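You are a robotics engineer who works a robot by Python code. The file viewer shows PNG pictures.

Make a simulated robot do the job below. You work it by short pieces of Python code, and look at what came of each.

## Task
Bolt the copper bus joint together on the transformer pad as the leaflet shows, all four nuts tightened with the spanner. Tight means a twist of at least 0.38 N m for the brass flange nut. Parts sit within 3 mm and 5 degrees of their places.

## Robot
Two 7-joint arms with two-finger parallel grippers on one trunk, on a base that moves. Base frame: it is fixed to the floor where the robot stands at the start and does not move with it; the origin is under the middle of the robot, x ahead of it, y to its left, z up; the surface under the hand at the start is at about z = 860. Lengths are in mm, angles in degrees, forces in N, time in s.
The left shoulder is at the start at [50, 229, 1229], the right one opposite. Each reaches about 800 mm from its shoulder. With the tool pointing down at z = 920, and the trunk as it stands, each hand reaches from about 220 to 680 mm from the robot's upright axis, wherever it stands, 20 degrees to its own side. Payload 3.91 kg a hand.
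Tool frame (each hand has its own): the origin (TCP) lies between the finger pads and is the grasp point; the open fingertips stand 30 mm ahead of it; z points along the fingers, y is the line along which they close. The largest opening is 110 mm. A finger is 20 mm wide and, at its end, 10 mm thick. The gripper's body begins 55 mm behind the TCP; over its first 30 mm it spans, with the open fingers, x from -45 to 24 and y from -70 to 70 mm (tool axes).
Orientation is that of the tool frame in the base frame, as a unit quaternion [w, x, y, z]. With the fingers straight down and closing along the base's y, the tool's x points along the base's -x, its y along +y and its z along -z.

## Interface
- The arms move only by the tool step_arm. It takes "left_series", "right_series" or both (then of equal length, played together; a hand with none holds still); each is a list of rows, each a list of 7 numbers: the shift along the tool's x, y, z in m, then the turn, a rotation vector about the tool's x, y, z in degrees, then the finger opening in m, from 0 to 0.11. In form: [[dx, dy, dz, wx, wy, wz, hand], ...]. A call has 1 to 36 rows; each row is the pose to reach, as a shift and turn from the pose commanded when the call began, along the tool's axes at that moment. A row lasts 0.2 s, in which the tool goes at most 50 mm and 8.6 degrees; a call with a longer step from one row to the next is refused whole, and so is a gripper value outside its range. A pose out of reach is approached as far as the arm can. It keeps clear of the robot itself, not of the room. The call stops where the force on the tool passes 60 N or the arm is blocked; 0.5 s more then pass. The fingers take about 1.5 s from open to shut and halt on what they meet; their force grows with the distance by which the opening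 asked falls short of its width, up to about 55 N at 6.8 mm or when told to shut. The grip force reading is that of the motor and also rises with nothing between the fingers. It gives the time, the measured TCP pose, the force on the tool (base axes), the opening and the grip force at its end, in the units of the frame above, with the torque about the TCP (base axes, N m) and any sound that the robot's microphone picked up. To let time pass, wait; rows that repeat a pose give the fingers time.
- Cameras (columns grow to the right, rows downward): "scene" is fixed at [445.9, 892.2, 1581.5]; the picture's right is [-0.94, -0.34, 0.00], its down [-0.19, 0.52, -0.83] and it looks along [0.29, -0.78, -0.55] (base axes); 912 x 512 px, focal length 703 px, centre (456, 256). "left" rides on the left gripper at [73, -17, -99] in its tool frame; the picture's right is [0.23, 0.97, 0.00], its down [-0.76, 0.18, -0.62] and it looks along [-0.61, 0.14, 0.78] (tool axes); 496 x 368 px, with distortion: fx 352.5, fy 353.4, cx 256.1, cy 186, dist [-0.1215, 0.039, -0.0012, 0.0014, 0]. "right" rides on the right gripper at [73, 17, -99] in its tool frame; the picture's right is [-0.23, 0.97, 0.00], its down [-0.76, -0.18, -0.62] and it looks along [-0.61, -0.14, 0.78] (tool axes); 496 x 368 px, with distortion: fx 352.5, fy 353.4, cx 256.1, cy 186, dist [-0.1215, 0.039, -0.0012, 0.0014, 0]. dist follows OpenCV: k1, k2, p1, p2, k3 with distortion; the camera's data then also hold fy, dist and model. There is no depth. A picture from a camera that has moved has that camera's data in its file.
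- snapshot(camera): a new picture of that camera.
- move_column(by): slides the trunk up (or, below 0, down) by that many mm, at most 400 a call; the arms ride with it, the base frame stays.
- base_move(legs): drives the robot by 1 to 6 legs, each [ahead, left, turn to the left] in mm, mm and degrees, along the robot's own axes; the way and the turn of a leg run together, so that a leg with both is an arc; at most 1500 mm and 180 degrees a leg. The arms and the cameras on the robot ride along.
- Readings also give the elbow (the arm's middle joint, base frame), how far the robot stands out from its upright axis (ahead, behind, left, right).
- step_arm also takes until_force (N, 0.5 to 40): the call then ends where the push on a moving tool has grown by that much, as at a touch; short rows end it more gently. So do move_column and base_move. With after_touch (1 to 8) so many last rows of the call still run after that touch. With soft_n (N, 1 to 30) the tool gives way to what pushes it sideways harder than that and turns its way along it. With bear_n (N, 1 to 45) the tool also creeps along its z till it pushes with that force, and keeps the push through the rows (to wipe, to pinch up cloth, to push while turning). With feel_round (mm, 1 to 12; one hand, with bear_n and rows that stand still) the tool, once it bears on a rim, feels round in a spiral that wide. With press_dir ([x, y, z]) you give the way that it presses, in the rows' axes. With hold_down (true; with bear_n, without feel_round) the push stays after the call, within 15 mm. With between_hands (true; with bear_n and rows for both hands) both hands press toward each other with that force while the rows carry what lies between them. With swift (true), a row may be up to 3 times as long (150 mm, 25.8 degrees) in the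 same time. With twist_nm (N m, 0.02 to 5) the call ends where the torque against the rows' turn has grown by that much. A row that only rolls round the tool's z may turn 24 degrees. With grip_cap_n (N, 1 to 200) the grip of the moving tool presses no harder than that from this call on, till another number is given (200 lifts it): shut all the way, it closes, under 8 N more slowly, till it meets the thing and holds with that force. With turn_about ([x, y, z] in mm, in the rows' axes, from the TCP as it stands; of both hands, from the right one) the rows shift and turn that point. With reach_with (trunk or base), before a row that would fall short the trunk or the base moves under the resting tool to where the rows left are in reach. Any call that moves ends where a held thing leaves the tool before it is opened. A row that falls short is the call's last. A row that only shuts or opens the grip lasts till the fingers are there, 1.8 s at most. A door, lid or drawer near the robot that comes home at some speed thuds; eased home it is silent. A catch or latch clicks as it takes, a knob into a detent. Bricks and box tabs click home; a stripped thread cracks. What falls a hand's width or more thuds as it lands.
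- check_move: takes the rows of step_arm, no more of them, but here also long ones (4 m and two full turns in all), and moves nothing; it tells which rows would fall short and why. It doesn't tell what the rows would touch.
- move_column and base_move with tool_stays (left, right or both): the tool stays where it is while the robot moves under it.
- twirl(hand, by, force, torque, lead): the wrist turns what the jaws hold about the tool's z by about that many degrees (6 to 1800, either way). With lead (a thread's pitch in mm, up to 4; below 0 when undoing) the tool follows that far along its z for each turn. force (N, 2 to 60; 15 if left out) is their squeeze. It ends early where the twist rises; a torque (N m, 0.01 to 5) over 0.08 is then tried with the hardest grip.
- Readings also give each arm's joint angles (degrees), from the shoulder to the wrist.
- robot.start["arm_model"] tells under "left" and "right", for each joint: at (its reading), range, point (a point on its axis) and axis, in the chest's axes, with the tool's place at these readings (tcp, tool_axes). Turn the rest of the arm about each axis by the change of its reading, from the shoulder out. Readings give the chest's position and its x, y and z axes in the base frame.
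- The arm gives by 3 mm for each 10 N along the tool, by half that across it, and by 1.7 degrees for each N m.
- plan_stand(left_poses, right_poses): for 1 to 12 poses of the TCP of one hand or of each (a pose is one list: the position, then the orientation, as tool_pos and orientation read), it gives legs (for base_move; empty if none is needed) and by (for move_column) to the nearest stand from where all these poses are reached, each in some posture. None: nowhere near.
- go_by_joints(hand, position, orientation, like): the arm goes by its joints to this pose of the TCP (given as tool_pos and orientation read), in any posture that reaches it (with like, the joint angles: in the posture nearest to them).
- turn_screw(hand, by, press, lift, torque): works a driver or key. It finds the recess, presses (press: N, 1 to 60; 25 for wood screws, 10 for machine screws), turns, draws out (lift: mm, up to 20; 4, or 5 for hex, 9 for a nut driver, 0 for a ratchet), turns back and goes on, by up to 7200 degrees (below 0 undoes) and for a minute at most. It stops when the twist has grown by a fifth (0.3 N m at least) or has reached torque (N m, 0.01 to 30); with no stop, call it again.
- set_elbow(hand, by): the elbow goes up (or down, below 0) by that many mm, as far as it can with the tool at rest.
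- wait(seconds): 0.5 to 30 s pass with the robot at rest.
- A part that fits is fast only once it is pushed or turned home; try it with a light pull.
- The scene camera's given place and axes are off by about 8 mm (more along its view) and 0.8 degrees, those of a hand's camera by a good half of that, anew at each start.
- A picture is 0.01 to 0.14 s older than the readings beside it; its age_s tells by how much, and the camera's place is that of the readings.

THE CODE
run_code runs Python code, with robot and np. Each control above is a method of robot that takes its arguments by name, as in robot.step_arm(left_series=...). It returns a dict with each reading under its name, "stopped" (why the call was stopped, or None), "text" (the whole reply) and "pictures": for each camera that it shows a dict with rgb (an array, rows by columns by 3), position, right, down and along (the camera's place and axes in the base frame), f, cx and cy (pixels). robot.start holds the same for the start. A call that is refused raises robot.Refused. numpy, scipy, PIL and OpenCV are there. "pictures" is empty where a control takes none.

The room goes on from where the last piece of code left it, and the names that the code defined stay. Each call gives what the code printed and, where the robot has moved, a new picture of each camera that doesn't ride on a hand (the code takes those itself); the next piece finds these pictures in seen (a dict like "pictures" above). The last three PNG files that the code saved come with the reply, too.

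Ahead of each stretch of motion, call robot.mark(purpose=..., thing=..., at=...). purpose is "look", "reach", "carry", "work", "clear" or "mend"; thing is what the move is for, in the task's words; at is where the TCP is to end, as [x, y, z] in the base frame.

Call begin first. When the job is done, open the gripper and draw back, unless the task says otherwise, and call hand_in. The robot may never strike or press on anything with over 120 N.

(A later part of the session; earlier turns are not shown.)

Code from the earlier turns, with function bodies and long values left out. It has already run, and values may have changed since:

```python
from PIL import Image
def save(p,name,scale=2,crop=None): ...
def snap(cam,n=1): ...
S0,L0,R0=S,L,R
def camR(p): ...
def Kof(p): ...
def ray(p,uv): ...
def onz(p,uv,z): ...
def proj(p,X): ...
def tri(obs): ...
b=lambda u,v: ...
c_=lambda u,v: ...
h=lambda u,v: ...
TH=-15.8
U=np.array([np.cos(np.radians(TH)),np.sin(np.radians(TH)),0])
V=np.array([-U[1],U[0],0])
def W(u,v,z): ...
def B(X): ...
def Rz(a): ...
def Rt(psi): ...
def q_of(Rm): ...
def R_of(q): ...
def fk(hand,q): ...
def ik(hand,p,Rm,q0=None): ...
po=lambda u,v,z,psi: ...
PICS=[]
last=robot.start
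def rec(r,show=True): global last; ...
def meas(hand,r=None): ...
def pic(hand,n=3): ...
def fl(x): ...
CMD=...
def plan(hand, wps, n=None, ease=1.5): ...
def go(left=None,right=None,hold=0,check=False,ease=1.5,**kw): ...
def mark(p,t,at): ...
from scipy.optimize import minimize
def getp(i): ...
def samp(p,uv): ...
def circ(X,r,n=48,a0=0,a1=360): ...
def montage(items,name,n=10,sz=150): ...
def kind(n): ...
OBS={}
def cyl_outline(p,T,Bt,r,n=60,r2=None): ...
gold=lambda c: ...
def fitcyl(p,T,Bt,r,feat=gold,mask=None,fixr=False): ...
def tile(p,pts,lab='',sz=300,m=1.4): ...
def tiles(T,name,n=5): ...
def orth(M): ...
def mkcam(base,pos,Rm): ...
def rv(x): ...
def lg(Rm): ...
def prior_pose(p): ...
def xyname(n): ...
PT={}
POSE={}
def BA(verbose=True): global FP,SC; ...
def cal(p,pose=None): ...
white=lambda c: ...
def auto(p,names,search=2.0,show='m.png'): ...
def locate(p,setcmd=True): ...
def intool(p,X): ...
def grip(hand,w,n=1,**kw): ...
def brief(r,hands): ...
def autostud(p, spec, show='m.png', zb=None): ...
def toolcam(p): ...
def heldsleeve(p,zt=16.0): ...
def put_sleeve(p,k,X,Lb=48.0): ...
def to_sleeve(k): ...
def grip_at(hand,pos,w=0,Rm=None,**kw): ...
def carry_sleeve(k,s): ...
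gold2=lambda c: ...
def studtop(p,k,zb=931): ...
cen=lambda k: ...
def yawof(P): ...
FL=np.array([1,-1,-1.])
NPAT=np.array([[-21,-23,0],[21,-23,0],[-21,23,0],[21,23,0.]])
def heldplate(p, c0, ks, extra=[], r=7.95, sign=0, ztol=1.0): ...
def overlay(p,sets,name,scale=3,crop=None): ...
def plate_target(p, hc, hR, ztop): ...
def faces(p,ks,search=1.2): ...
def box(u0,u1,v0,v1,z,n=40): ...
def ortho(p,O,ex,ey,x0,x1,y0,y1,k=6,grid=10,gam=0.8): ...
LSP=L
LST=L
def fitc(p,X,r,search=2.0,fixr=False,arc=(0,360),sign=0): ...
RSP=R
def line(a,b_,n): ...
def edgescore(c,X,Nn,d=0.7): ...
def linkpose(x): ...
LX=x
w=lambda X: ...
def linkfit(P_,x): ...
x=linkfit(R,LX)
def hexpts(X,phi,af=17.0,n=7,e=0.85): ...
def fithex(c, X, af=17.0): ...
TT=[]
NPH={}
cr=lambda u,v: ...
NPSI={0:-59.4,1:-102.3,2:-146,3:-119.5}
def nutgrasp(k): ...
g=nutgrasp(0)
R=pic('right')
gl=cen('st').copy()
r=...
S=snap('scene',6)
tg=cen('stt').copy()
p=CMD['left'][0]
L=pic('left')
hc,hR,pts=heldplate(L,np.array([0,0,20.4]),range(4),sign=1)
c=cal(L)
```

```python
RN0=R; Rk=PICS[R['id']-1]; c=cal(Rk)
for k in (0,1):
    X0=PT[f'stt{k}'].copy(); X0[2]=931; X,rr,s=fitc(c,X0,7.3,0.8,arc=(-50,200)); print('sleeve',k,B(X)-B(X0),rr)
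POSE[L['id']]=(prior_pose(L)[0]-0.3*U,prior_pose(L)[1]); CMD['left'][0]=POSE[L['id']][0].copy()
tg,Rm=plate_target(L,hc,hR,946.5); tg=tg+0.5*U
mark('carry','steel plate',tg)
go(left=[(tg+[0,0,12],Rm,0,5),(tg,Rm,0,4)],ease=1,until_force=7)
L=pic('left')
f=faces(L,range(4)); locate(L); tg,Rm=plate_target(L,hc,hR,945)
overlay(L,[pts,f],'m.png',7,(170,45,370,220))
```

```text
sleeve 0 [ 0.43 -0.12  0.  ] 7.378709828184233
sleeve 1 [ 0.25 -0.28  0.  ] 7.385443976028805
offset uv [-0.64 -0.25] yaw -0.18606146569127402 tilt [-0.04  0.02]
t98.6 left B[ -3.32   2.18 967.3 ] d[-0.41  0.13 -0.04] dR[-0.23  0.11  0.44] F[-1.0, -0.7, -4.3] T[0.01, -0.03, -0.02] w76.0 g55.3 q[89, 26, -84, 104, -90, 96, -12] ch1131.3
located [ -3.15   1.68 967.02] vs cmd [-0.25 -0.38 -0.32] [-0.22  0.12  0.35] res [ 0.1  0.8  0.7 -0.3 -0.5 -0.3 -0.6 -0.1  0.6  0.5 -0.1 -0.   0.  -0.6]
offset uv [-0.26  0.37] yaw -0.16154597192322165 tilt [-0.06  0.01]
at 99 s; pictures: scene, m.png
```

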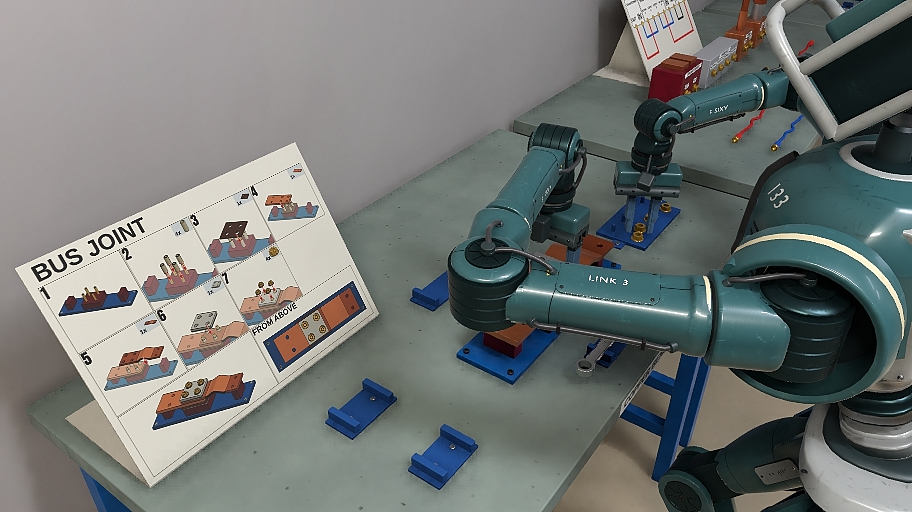

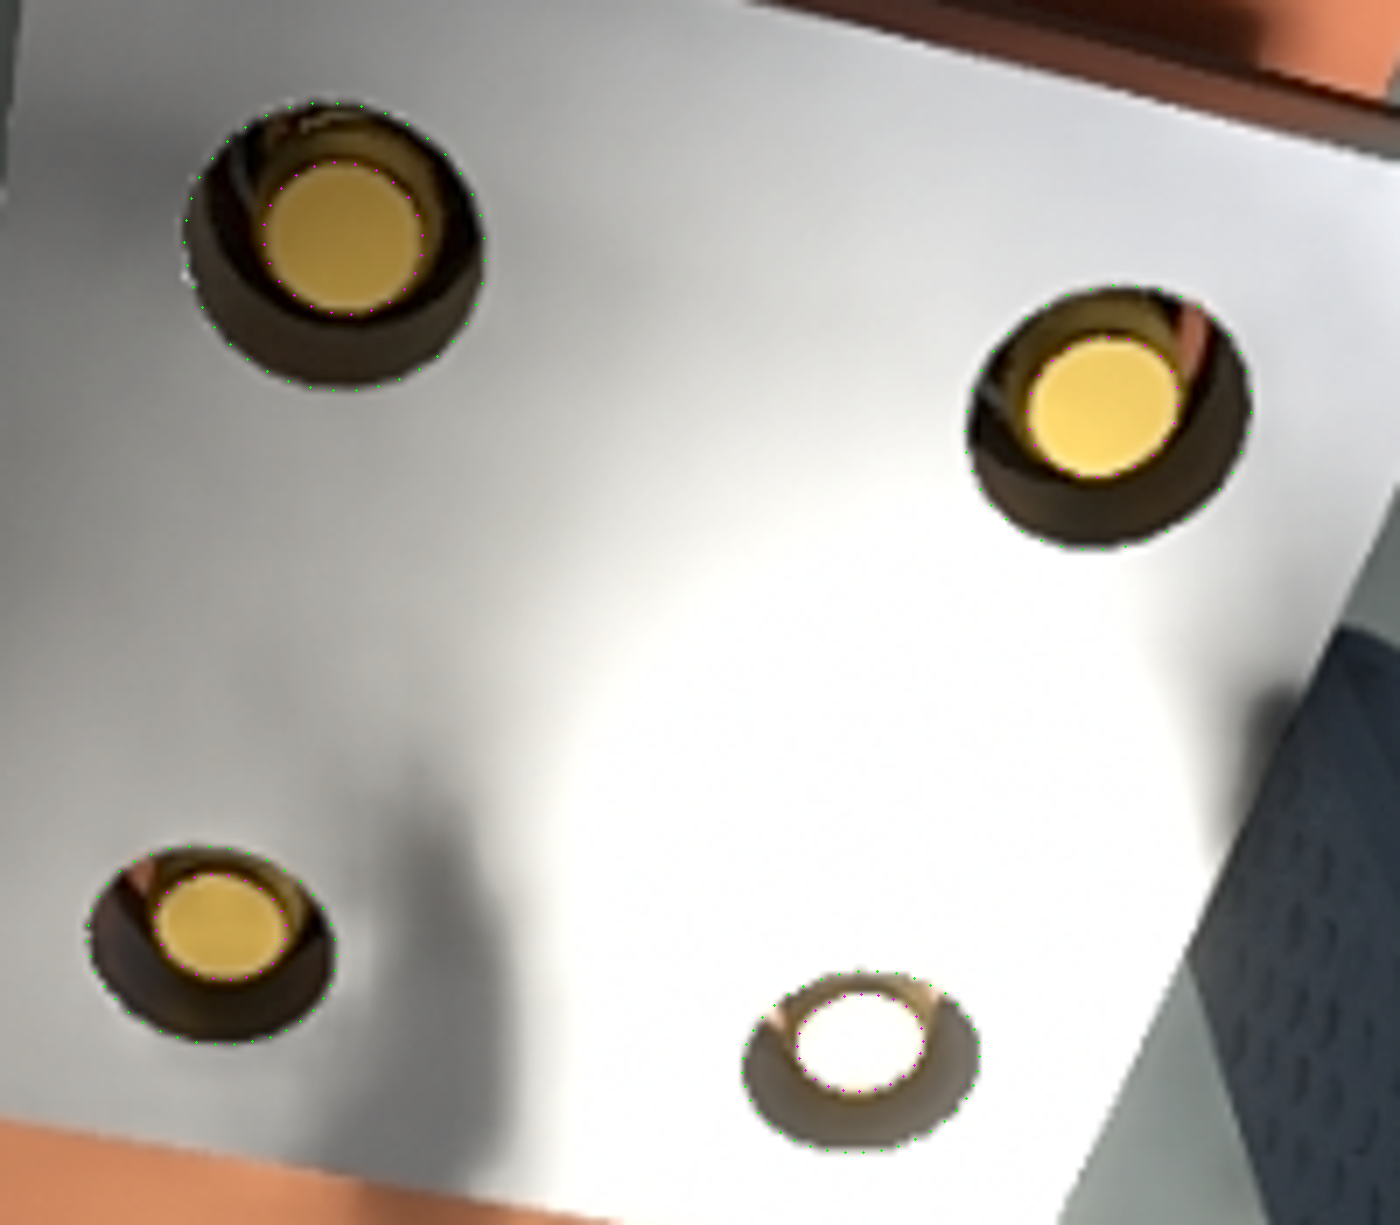

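```python
tg=CMD['left'][0]+0.15*U+0.15*V; tg[2]=931+20.8
mark('carry','steel plate',tg)
r=go(left=[(tg,None,0,2.2)],ease=1,until_force=8)
L=pic('left'); f=faces(L,range(4),2); locate(L,False); print('top',POSE[L['id']][0][2]-20.8)
overlay(L,[pts,f],'m.png',4,(130,0,420,250))
```

```text
t100.4 left B[ -3.89   3.47 954.1 ] d[-0.89  1.65  2.3 ] dR[-0.16  0.02  0.35] F[-0.2, 0.9, 2.2] T[-0.07, 0.12, -0.09] w76.0 g54.8 q[87, 26, -84, 104, -91, 95, -12] ch1131.4
located [ -3.1   2.5 953.8] vs cmd [-0.1   0.68  2.  ] [-0.17  0.08  0.34] res [ 0.4  0.1 -0.6  0.8  0.4 -0.3 -0.2 -0.9  0.3 -0.2 -0.4 -0.2  0.1  0.2]
top 933.0000247621707
at 100 s; pictures: scene, m.png
```

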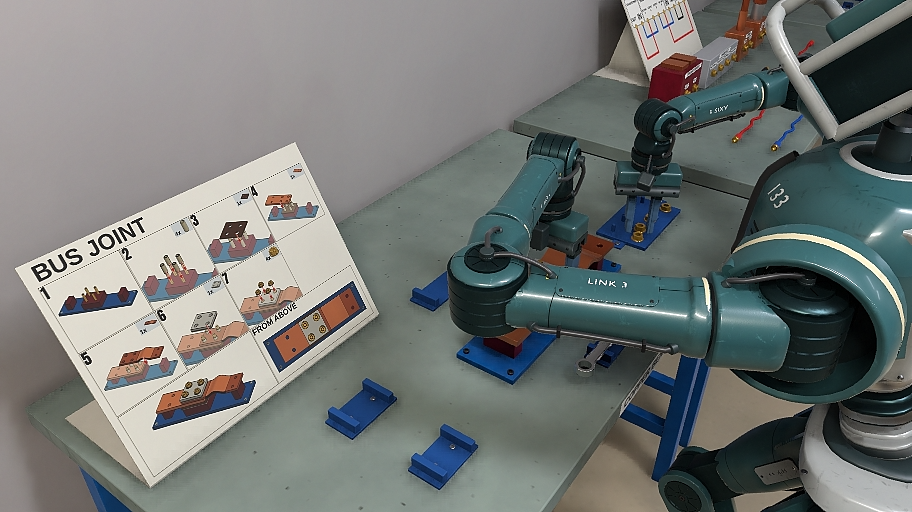

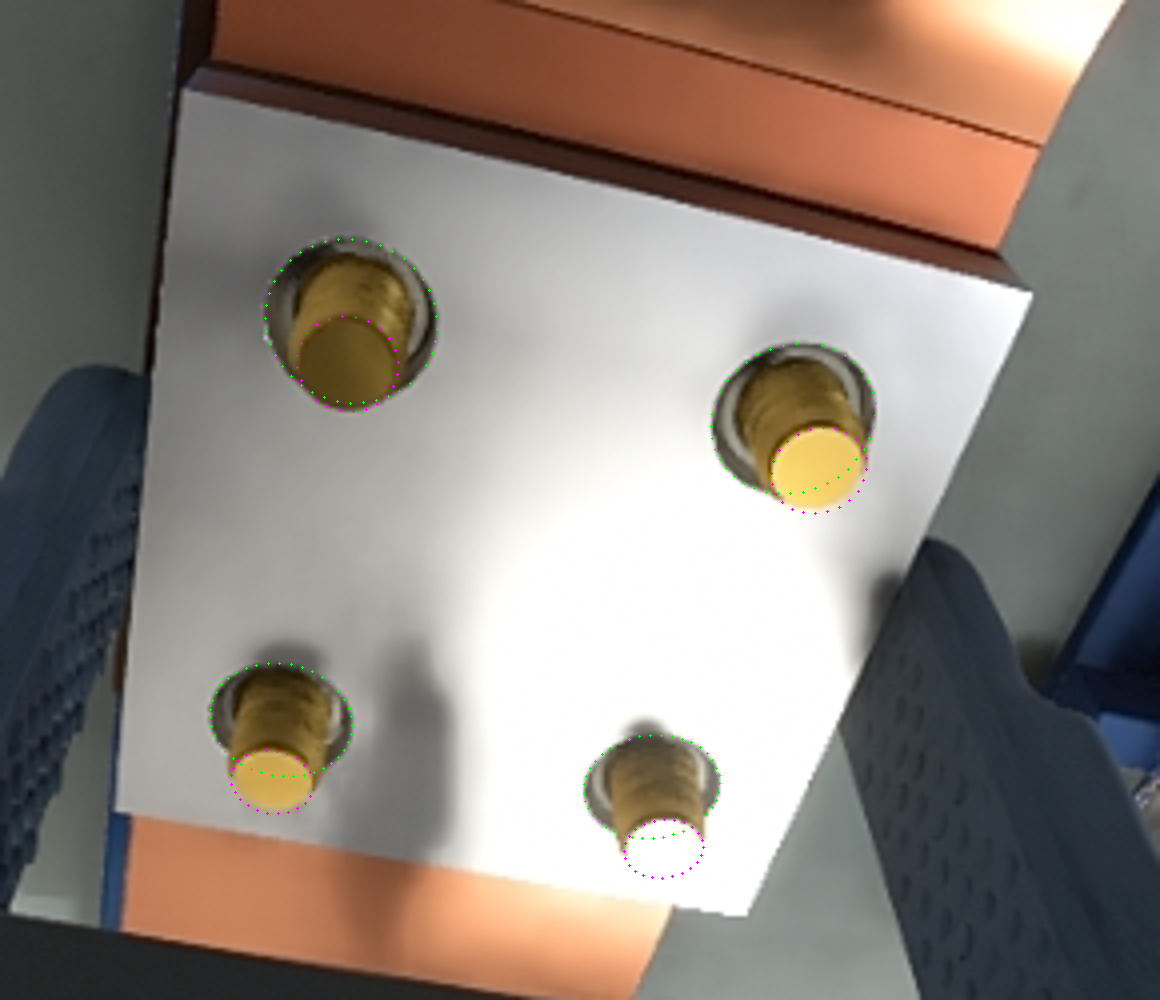

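```python
LSEAT=L
print('ring',[ (B(X),e) for X,e in [tri([(cal(PICS[0]),(836/4-.5,60+412/4-.5)),(cal(PICS[1]),(40+1755/4-.5,20+193/4-.5)),(cal(LSP),(380+497/14-.5,135+525/14-.5)),(cal(S0),b(1025,1020))])]])
ims=[ortho(cal(P_),W(0,0,883),-V,U,-125,125,-165,-105,6) for P_ in (PICS[1],PICS[0],RSP,LSP,S0)]
Image.fromarray(np.vstack(ims)).save('m.png')
```

```text
ring [(array([-128.4 ,   95.23,  886.86]), [array([-0.3,  0.7]), array([-0.2, -0.2]), array([ 0.7, -0.1]), array([0. , 0.5])])]
at 100 s; pictures: m.png
```

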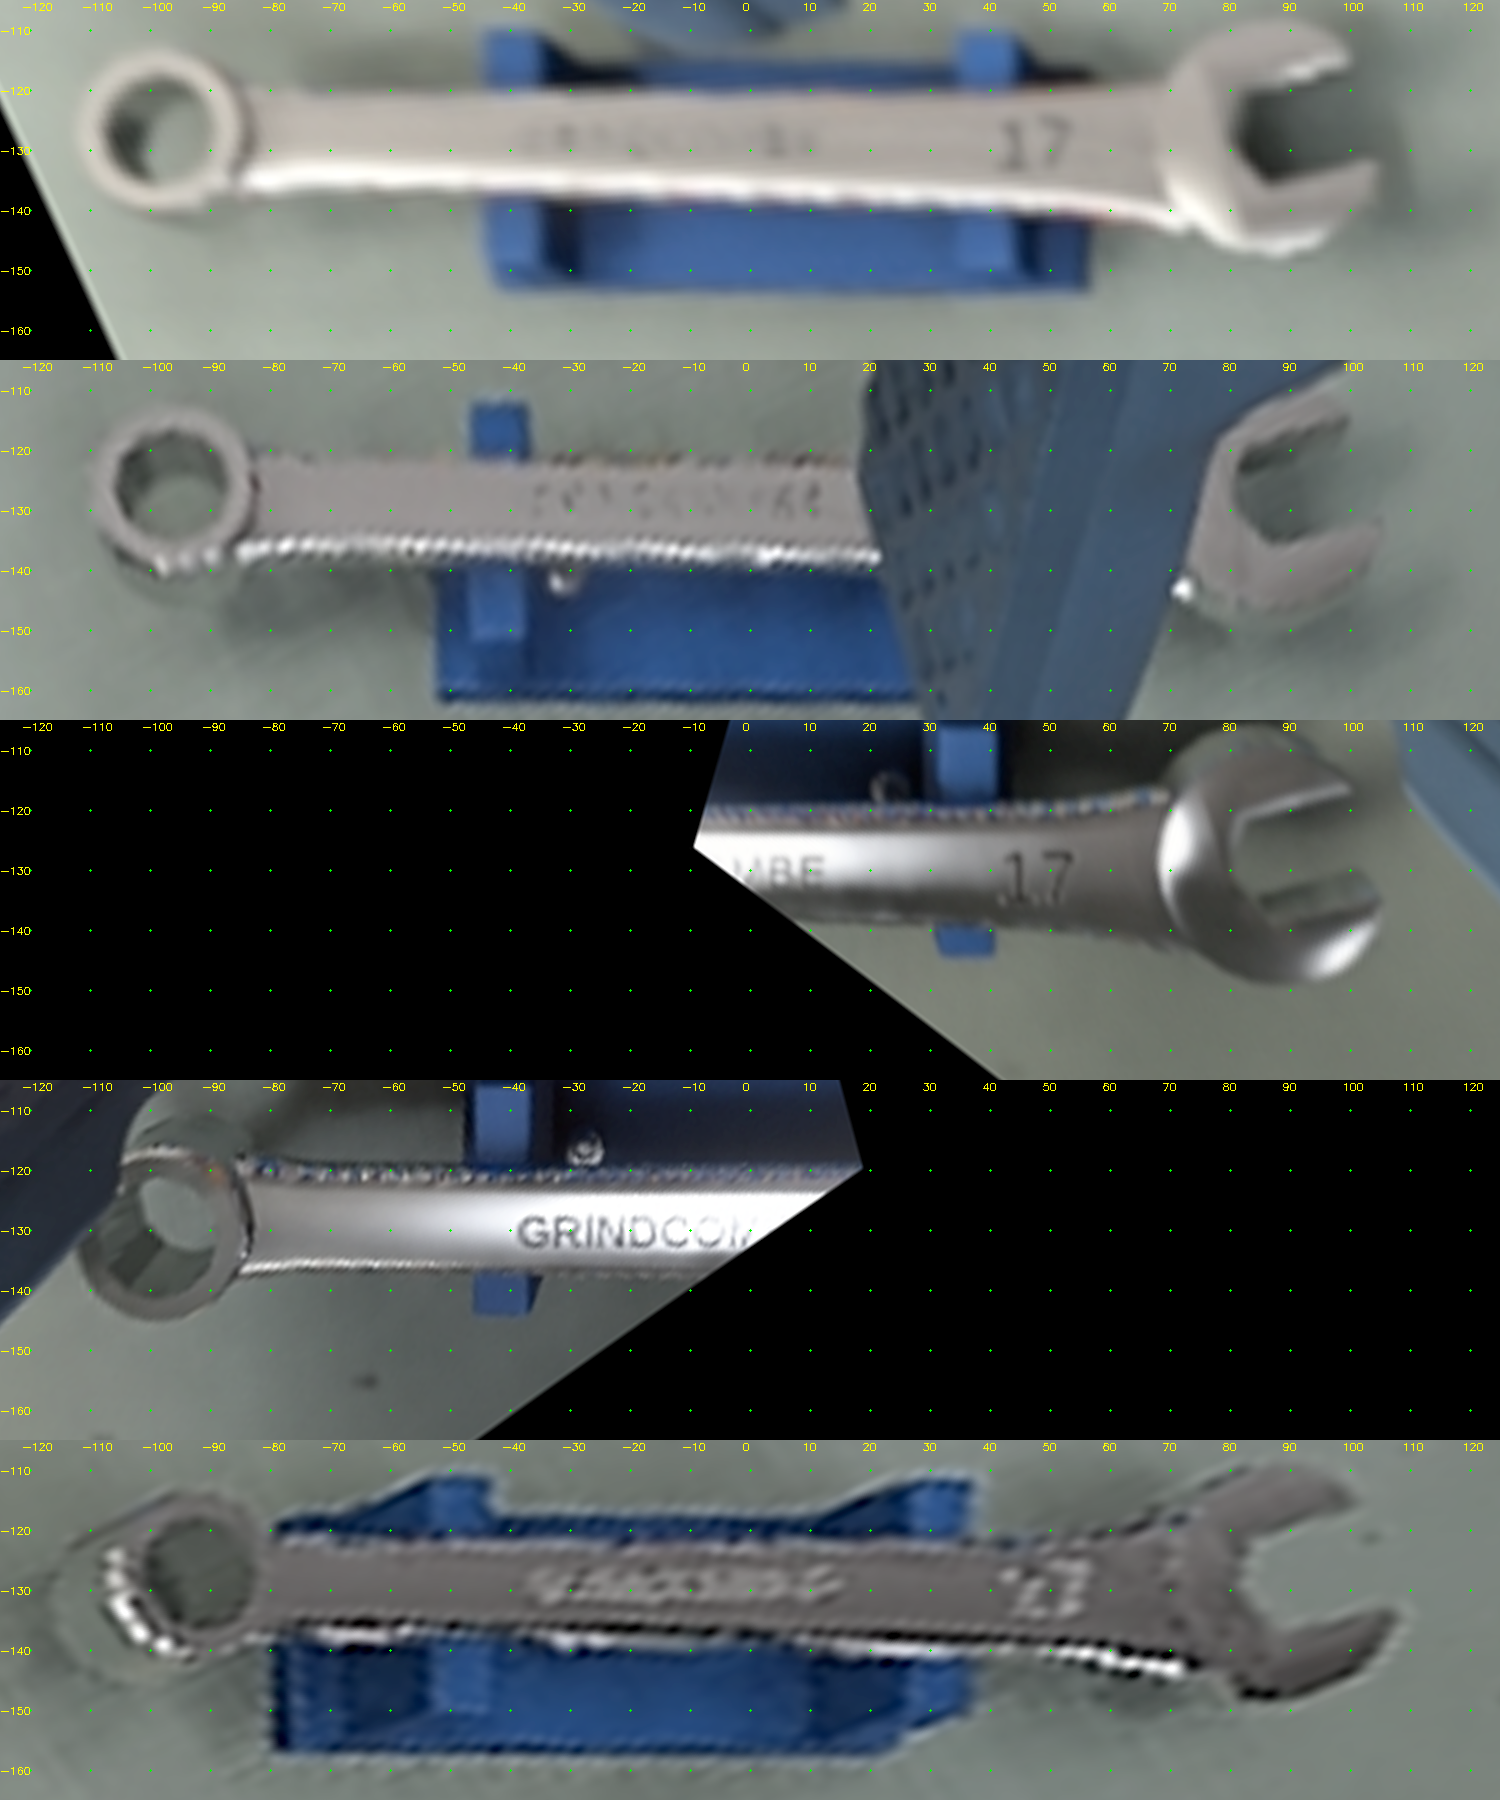

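```python
p=CMD['left'][0].copy(); pk=W(-50,335,990)
mark('clear','steel plate',pk); grip('left',98)
go(left=[(p+[0,0,48],None,98,30),(pk,None,98)])
R=pic('right'); auto(R,['nut0','nut1','tr0'],show=None); locate(R)
g=nutgrasp(0); mark('reach','first flange nut',g)
go(right=[(g,None,28,6)],ease=1)
R=pic('right'); auto(R,['nut0','nut1','tr0'],show='m.png'); locate(R); print(intool(R,PT['nut0'])); save(R,'r.png',4,(150,40,370,220))
```

```text
t101.6 left B[ -3.77   3.4  954.2 ] d[-0.77  1.58  2.4 ] dR[-0.23  0.11  0.35] F[-0.6, 0.0, -0.8] T[0.01, -0.01, -0.02] w97.7 g0.1 q[87, 26, -84, 104, -91, 95, -12] ch1131.3
   >> None {'left_mean force': [0.15, -0.15, -0.53], 'right_mean force': [-0.3, 0.06, 0.18]}
t104.2 left B[-50.77 339.92 989.5 ] d[-0.77  4.92 -0.5 ] dR[-0.37  0.3   0.44] F[0.2, 0.0, -0.3] T[-0.01, 0.01, -0.02] w97.7 g0.0 q[84, 83, -74, 114, -86, 99, -58] ch1131.3
located [ -39.16 -298.65  915.64] vs cmd [0.61 0.04 0.4 ] [-0.15  0.11 -0.11] res [ 0.2  0.2  0.3  0.5 -0.3 -1.   2.4 -0.4  1.1 -0.1 -0.   0.3]
t105.3 right B[ -43.14 -300.4   899.8 ] d[-3.37 -1.71 -1.44] dR[-0.02  0.16 -0.1 ] F[1.2, 0.1, 0.5] T[0.0, 0.02, -0.01] w27.8 g0.1 q[91, 62, -99, 121, -94, 83, -61] ch1131.3
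located [ -40.97 -299.58  900.49] vs cmd [-1.21 -0.9  -0.75] [-0.13  0.11 -0.08] res [ 0.5  0.  -0.   0.4 -0.4 -0.7  3.   0.2  0.4 -0.1  0.   0.2]
[ 0.2   1.55 23.45]
at 105 s; pictures: scene, m.png, r.png
```

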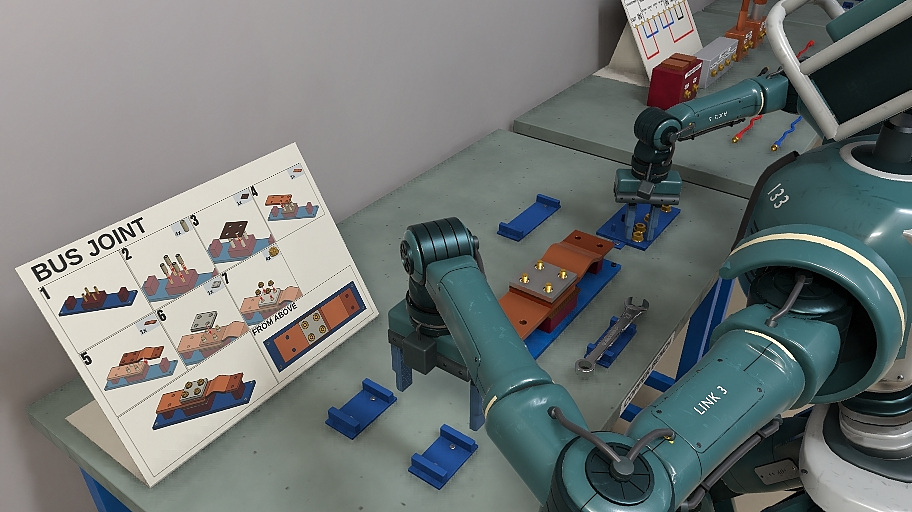

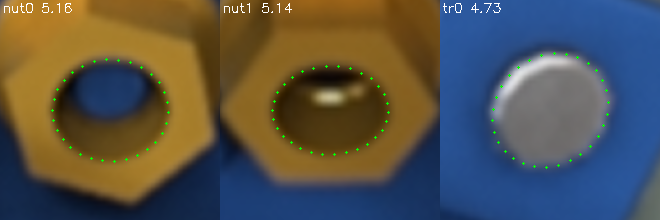

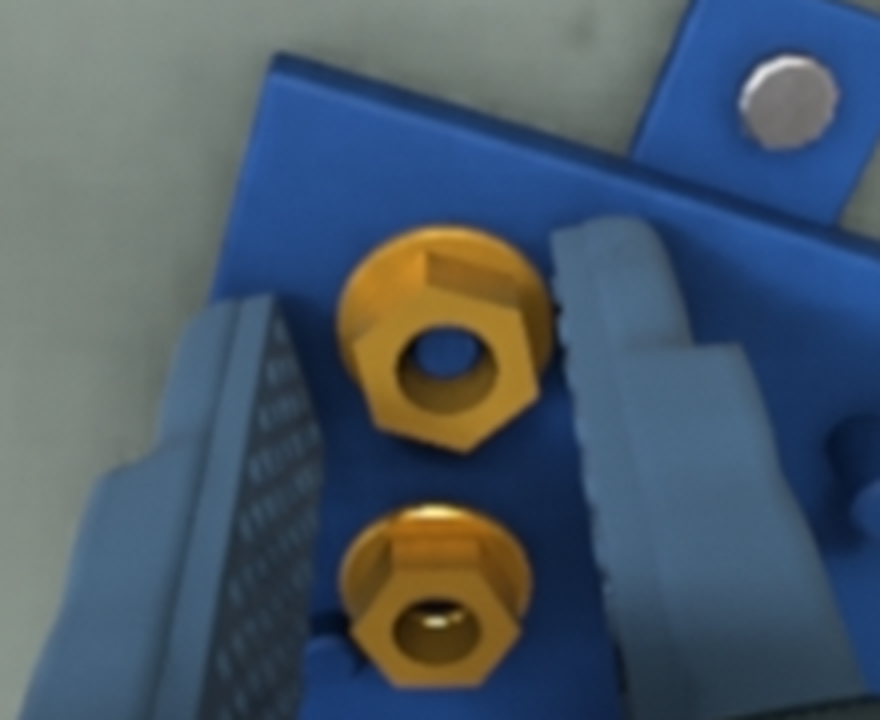

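```python
BA(False)
for k in range(4): PT[f'stf{k}']=PT[f'stf{k}'] if f'stf{k}' in PT else PT[f'stt{k}']
print([B(PT[f'stf{k}']) for k in range(4)],PT['stt0'][2]); locate(R)
def carry_nut(k,s,psi):
    r=grip_at('right',nutgrasp(k),0,grip_cap_n=25)
    if r['right_finger_force']<10: r=grip('right',0)
    assert 14<r['right_width']<18
    tg=PT[f'stf{s}']+[0,0,34.2+7]; p=CMD['right'][0]; ps=NPSI[k]
    mark('carry','flange nut',tg)
    go(right=[(p+[0,0,25],None,0,20),(W(-30,-235,995),Rt(ps+(psi-ps)*0.35),0),(tg+[0,0,8],Rt(psi),0),(tg,None,0,5)])
    return pic('right')
R=carry_nut(0,1,30); save(R,'r.png',4,(100,0,400,250))
```

```text
[array([-24.89, -20.75, 942.98]), array([ 17.09, -21.08, 942.98]), array([-24.64,  25.2 , 942.98]), array([ 17.4 ,  25.04, 942.98])] 942.8177717126889
located [ -41.37 -299.67  900.32] vs cmd [-1.61 -0.98 -0.93] [-0.12  0.1  -0.09] res [ 0.3 -0.1 -0.   0.2 -0.1 -0.2  2.3  0.2  0.2 -0.  -0.1  0. ]
t106.2 right B[ -39.29 -298.58  902.  ] d[0.87 0.2  1.01] dR[-0.02  0.16 -0.1 ] F[0.1, 0.3, -0.6] T[0.01, 0.02, 0.0] w16.8 g6.7 q[91, 61, -99, 121, -94, 83, -61] ch1131.3
t106.5 right B[ -39.29 -298.58  902.  ] d[0.87 0.2  1.01] dR[-0.02  0.16 -0.1 ] F[-0.3, 0.9, -0.2] T[0.03, 0.0, 0.01] w16.5 g21.0 q[91, 61, -99, 121, -94, 83, -61] ch1131.3
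   >> None {'left_mean force': [-0.2, 0.53, -0.13], 'right_mean force': [0.18, -0.13, 0.51]}
t110.1 right B[ 16.61 -21.59 985.8 ] d[-0.49 -0.52  1.62] dR[ 0.34  0.04 -0.18] F[0.1, -0.8, -0.9] T[-0.01, 0.01, 0.03] w16.4 g20.7 q[96, 9, -90, 87, -84, 92, -132] ch1130.5
at 110 s; pictures: scene, r.png
```

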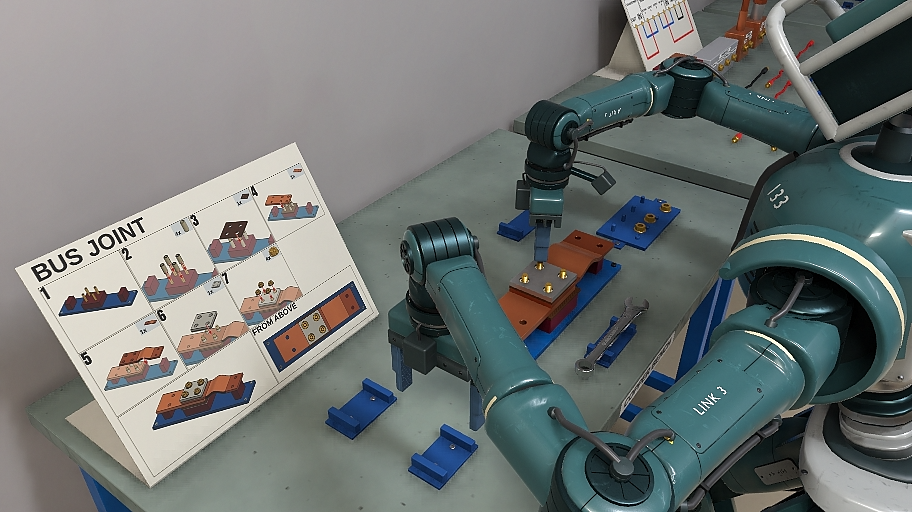

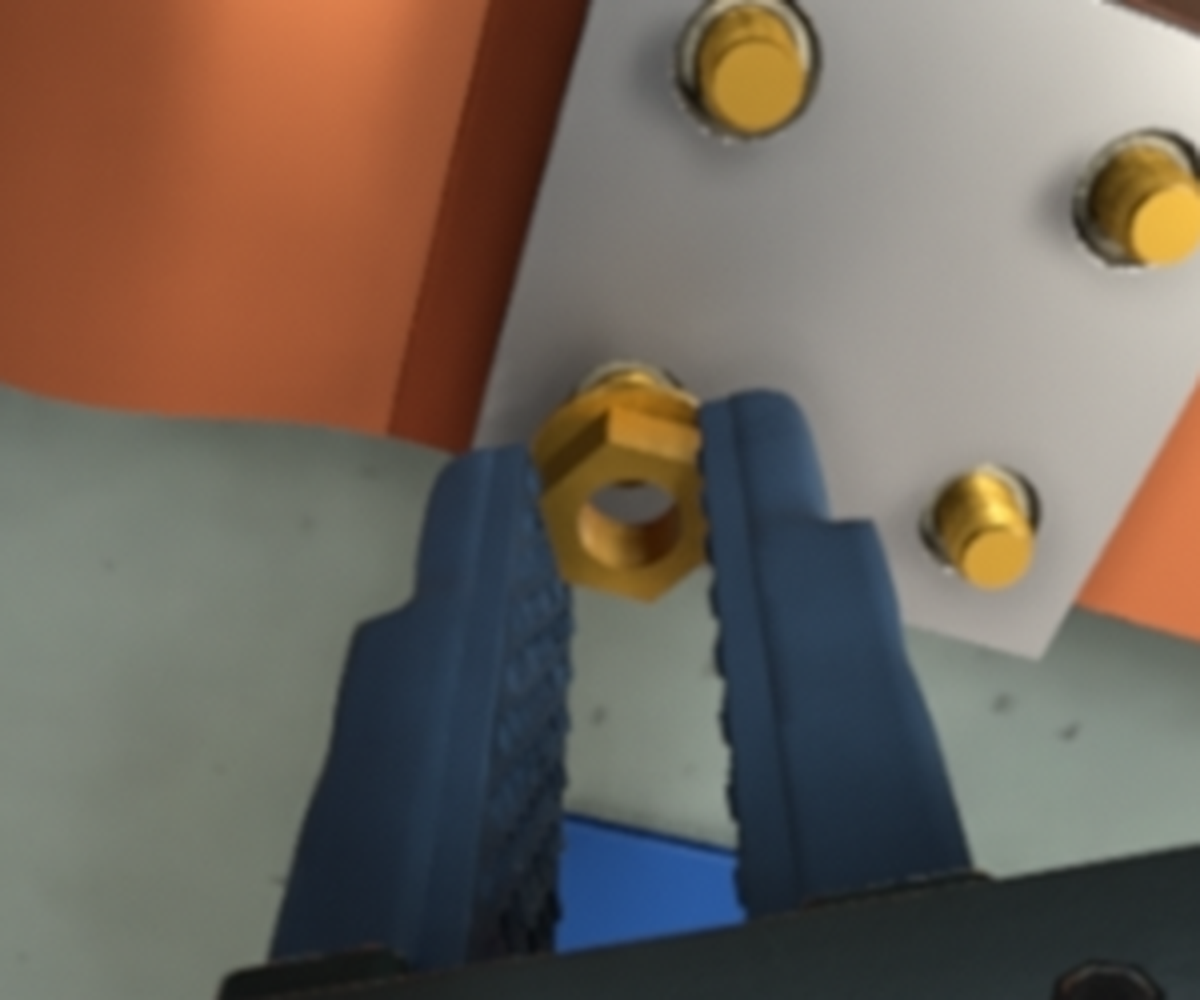

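```python
def faces(p,ks,search=1.5):
    c=cal(p); pts=[]
    for k in ks:
        X,rr,s=fitc(c,PT[f'stf{k}'],4.2,search,fixr=True); OBS[p['id'],f'stf{k}']=proj(c,X); pts.append(proj(c,circ(X,rr,24)))
    return np.concatenate(pts)
def heldnut(p,zt=24.2):
    c=toolcam(p); X,rr,s=fitc(c,[0,0,-zt],5.1,1.5)
    X2,ph,af=fithex(c,X); print('nut hole',X*FL,rr,'hex',X2*FL,(ph+TH)%60,af)
    return (X+X2)/2*FL,np.r_[proj(c,circ(X,rr,24)),proj(c,hexpts(X2,ph,af)[0])]
f=faces(R,[0,2,3]); locate(R); X,pts=heldnut(R); print('stud',intool(R,PT['stf1']))
overlay(R,[pts,f],'m.png',6,(200,0,420,170))
```

```text
located [ 16.49 -21.43 985.85] vs cmd [-0.6  -0.35  1.67] [ 0.25  0.03 -0.14] res [ 0.3 -1.4 -0.1  0.2 -0.5  1.2 -0.7 -1.   0.5  0.  -0.1 -0.4]
nut hole [ 0.86 -0.06 24.2 ] 5.24943824483429 hex [ 0.87 -0.17 24.2 ] 29.710021190931872 16.76835991255497
stud [-0.67 -0.18 42.87]
at 110 s; pictures: m.png
```

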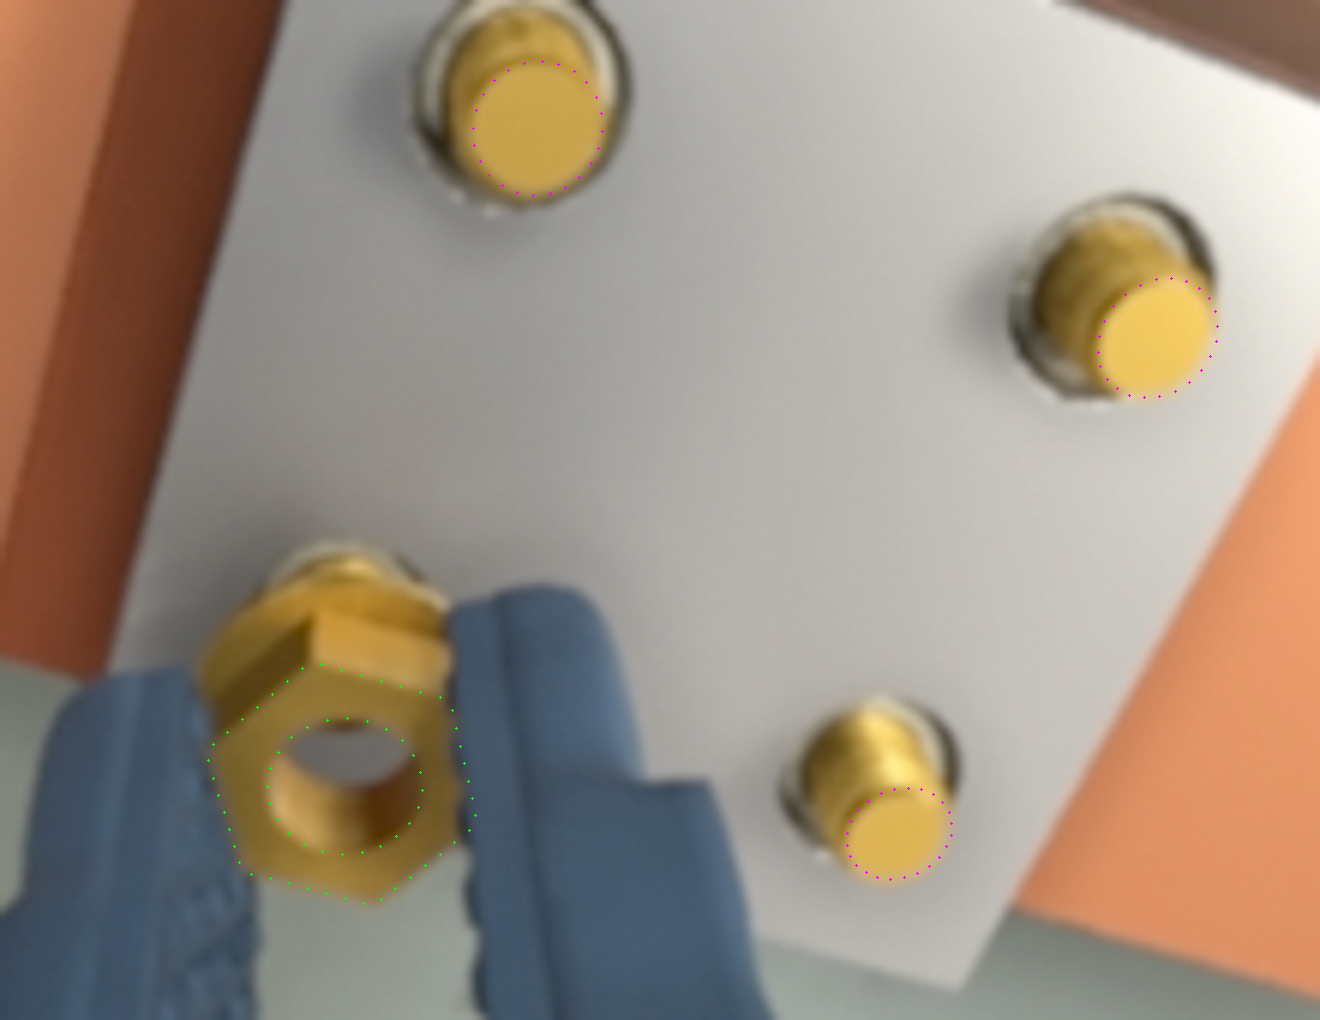

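```python
def set_nut(p,s,X):
    tp,tR=POSE[p['id']]; top=CMD['right'][0]+PT[f'stf{s}']-(tp+tR@(X+[0,0,10]))
    mark('carry','flange nut onto its stud',top-[0,0,1])
    r=go(right=[(top+[0,0,2.5],None,0,3),(top-[0,0,3.5],None,0,1.2)],ease=1,until_force=3)
    if r['stopped']: CMD['right'][0][:2]=top[:2]
    return top
X=np.array([0.6,-0.1,24.7]); top=set_nut(R,1,X)
R=pic('right'); f=faces(R,[0,2,3]); locate(R); X1,pts=heldnut(R,24.7); print('stud',intool(R,PT['stf1']))
overlay(R,[pts,f],'m.png',6,(200,0,420,170))
```

```text
t111.9 right B[ 17.54 -21.23 974.2 ] d[-0.08 -0.39  0.02] dR[ 0.1   0.13 -0.06] F[-1.0, 0.4, 1.1] T[-0.02, 0.0, 0.03] w16.5 g21.4 q[96, 9, -90, 86, -84, 91, -132] ch1130.5
located [ 17.5  -21.19 975.05] vs cmd [-0.12 -0.35  0.87] [ 0.09  0.11 -0.13] res [ 0.6 -0.7 -0.2 -0.2 -0.3  0.7 -1.3  0.2  0.   0.  -0.  -0.3]
nut hole [ 0.88 -0.02 24.7 ] 5.204528073564081 hex [ 0.88 -0.2  24.7 ] 29.722430979580157 16.80345132329181
stud [ 0.25  0.24 32.07]
at 112 s; pictures: scene, m.png
```

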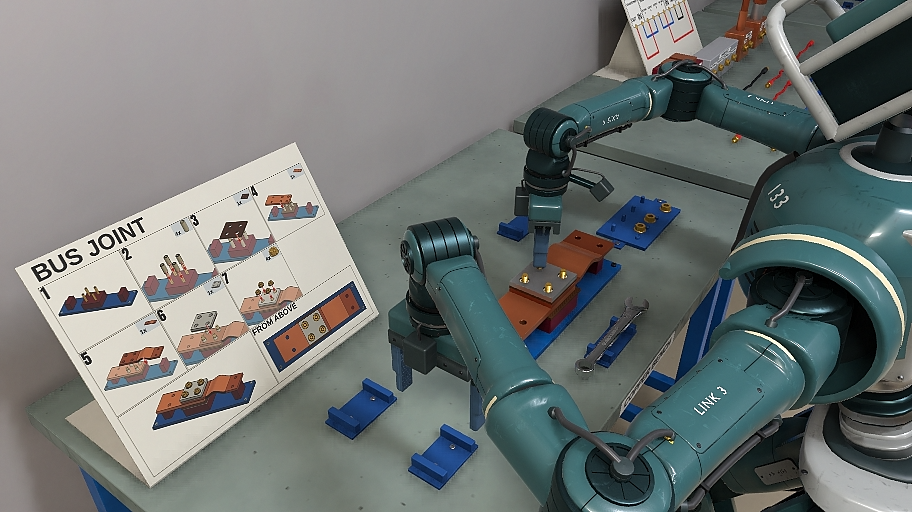

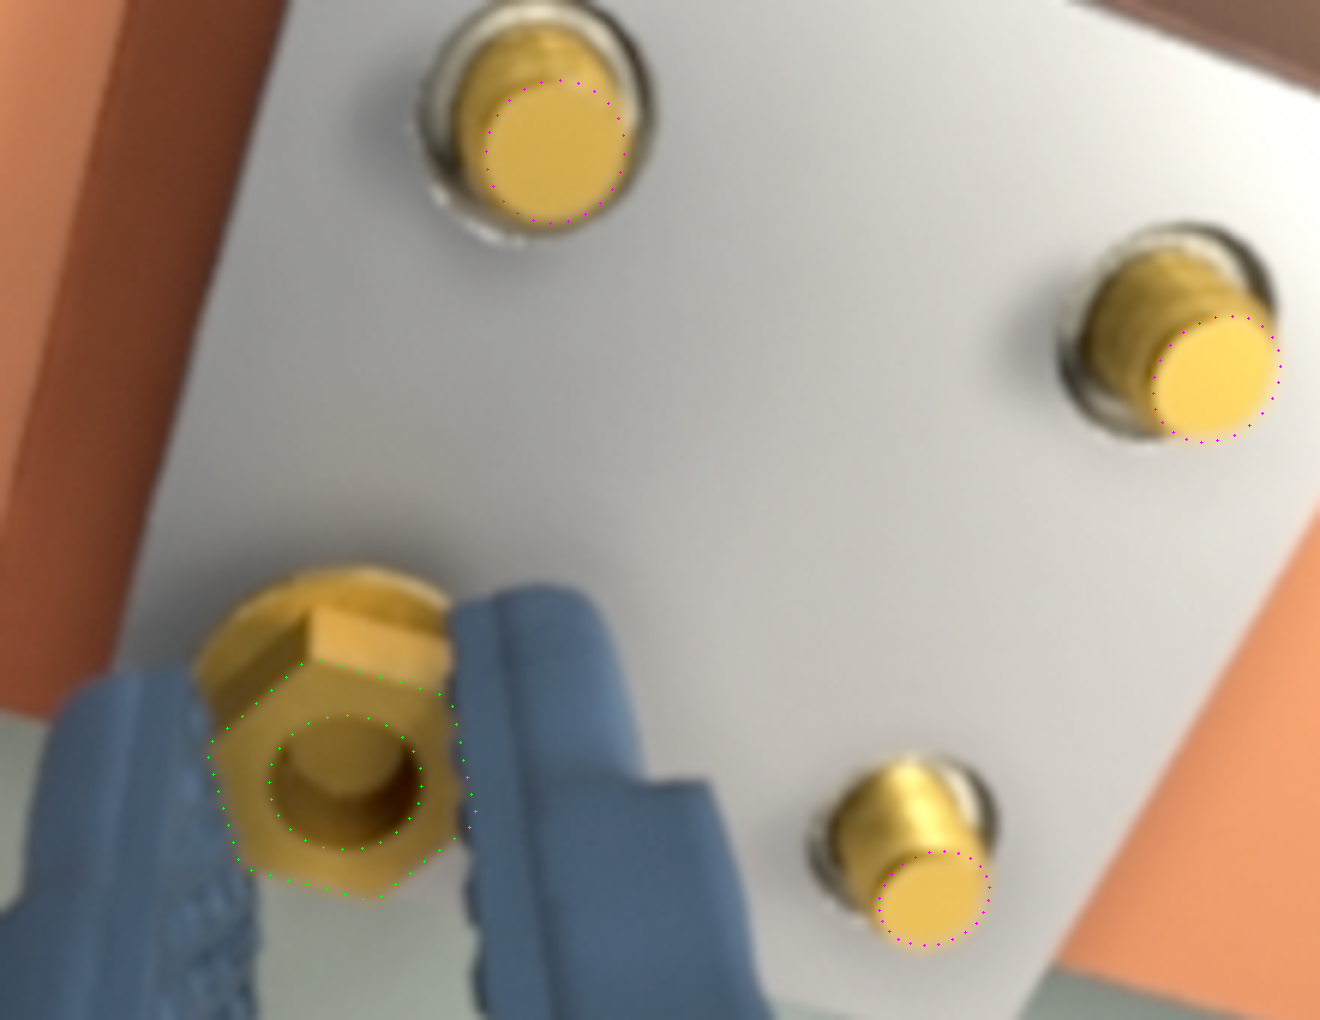

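```python
def roll(hand,ang,about=None,step=24,dz=0,**kw):
    n=int(np.ceil(abs(ang)/step-1e-9)); w=CMD[hand][2]/1000
    rows=[[0,0,dz/1000*k/n,0,0,ang*k/n,w] for k in range(1,n+1)]
    if about is not None: kw['turn_about']=fl(about)
    r=rec(robot.step_arm(**{hand+'_series':rows},**kw),False)
    p0,R0_,w0=CMD[hand]; R1=R0_@Rz(ang); a=np.zeros(3) if about is None else np.array(about,float)
    CMD[hand]=[p0+R0_@a-R1@a+R0_[:,2]*dz,R1,w0]; brief(r,[hand]); return r
mark('work','flange nut',CMD['right'][0]-[0,0,1.2])
r=roll('right',288,[0.7,-0.1,30],bear_n=3,twist_nm=0.15)
print(r['text'])
R=pic('right'); save(R,'r.png',3,(50,0,450,250))
```

```text
t115.3 right B[ 17.05 -20.22 973.8 ] d[ 0.35  0.74 -1.25] dR[ 0.16 -0.01 -0.17] F[-3.4, -0.9, 3.0] T[-0.04, 0.0, 0.0] w16.4 g20.7 q[103, 8, -100, 87, -76, 82, 155] ch1130.5
t: 115.3
left_tool_pos: [668.9, 321.8, 990.0]
left_orientation: [-0.002, -0.602, 0.799, 0.0]
left_force: [-0.7, 0.6, 0.0]
left_ft_torque: [0.02, 0.0, 0.0]
left_width: 97.7
left_finger_force: 0.2
left_joint angles: [84.2, 82.4, -74.2, 114.6, -86.2, 99.4, -57.6]
left_elbow: [458.8, 532.2, 1130.3]
right_tool_pos: [636.9, -41.1, 973.8]
right_orientation: [0.001, -0.682, 0.731, 0.001]
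right_force: [-3.4, -0.9, 3.0]
right_ft_torque: [-0.04, 0.0, 0.0]
right_width: 16.4
right_finger_force: 20.7
right_joint angles: [103.4, 7.9, -100.4, 86.8, -76.1, 82.3, 154.8]
right_elbow: [477.0, -293.7, 1198.9]
right joints allow a turn about the tool's z of: [20.0, -320.0]
trunk travel left (down, up): [-351.0, 152.0]
robot x, y, heading: [207.2, 47.7, -16.0]
stands out: [499.0, 295.0, 596.0, 311.0]
chest position: [204.7, 46.8, 1130.5]
chest axes: [[0.9613, -0.2753, 0.0004], [0.2753, 0.9613, 0.0003], [-0.0005, -0.0002, 1.0]]
at 115 s; pictures: scene, r.png
```

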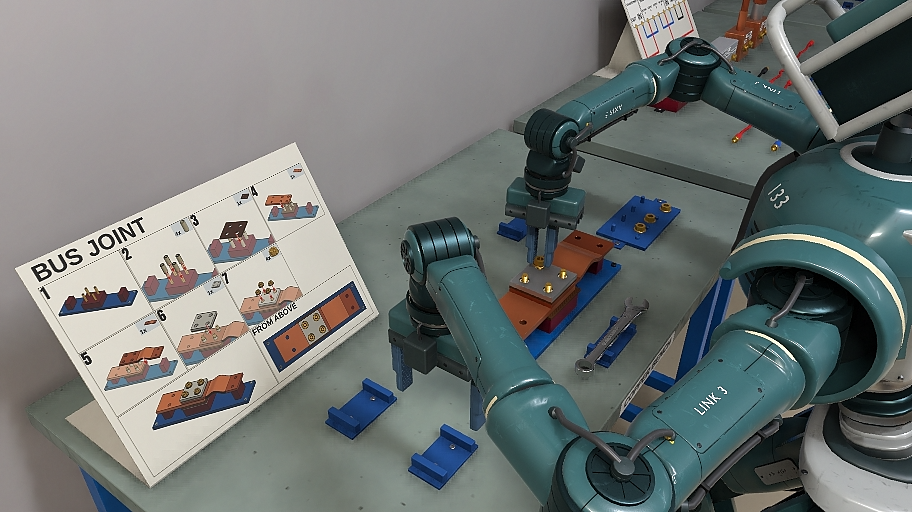

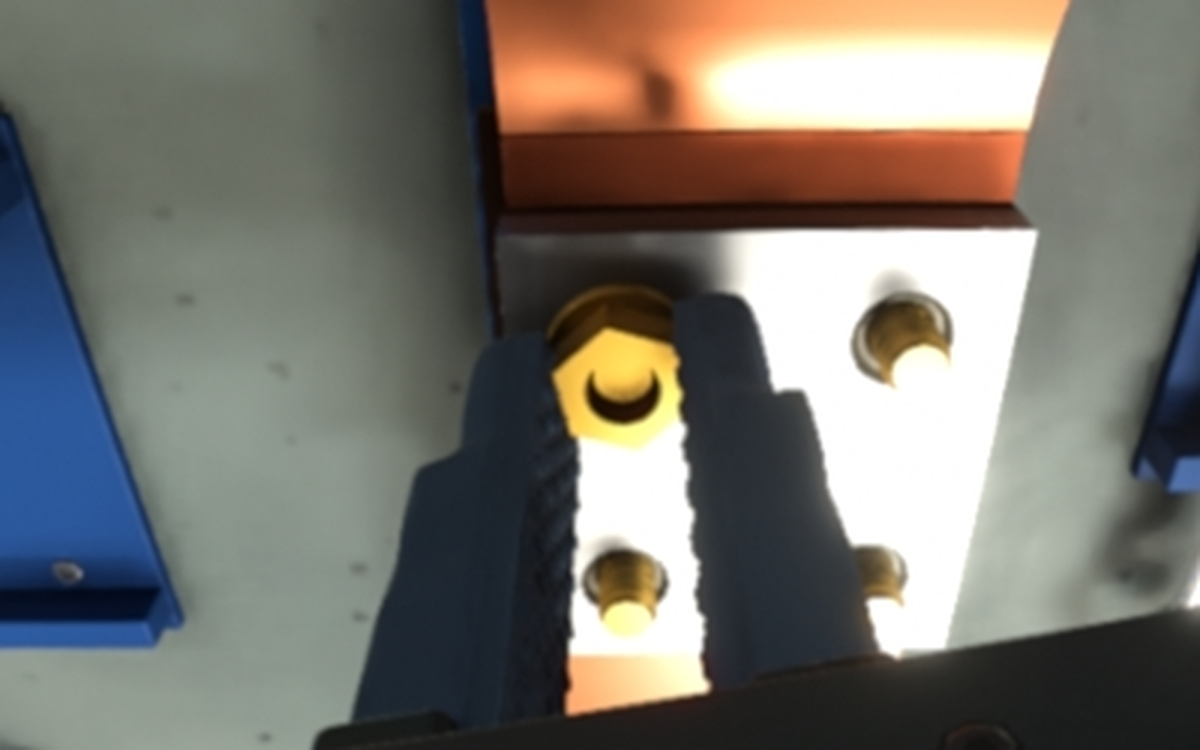

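```python
def swing_back(X,ang=-300,w=26):
    p0,R0_,w0=CMD['right']; F=np.array(last['right_force'])
    d=np.array([X[0],X[1],0])+R0_.T@(F*[0.15,0.15,0.1])
    n=int(np.ceil(abs(ang)/24)); rows=[[0,0,0,0,0,0,w/1000]]+[fl(d/1000)+[0,0,ang*k/n,w/1000] for k in range(1,n+1)]
    r=rec(robot.step_arm(right_series=rows),False)
    CMD['right']=[meas('right')[0],R0_@Rz(ang),w]; brief(r,['right']); return r
swing_back([0.7,-0.1])
R=pic('right'); f=faces(R,[0,2,3]); locate(R); st=intool(R,PT['stf1']); print('stud',st); X1,pts=heldnut(R,st[2]-6.2)
overlay(R,[pts,f],'m.png',6,(200,0,420,170))
```

```text
t119.2 right B[ 17.85 -20.83 972.8 ] d[0. 0. 0.] dR[ 0.25 -0.06  0.15] F[0.7, 0.6, 1.1] T[0.0, 0.02, 0.0] w26.1 g0.2 q[94, 9, -89, 87, -86, 91, -144] ch1130.8
located [ 17.38 -21.19 972.44] vs cmd [-0.47 -0.36 -0.36] [ 0.25 -0.11  0.25] res [ 0.3 -1.  -0.4 -0.4 -0.   1.7 -2.3 -0.9  0.4  0.  -0.1 -0. ]
stud [ 0.25  0.18 29.46]
nut hole [ 0.94 -0.06 23.26] 5.185593209530481 hex [ 0.92 -0.04 23.26] 30.30524628171153 17.019491655037644
at 119 s; pictures: scene, m.png
```

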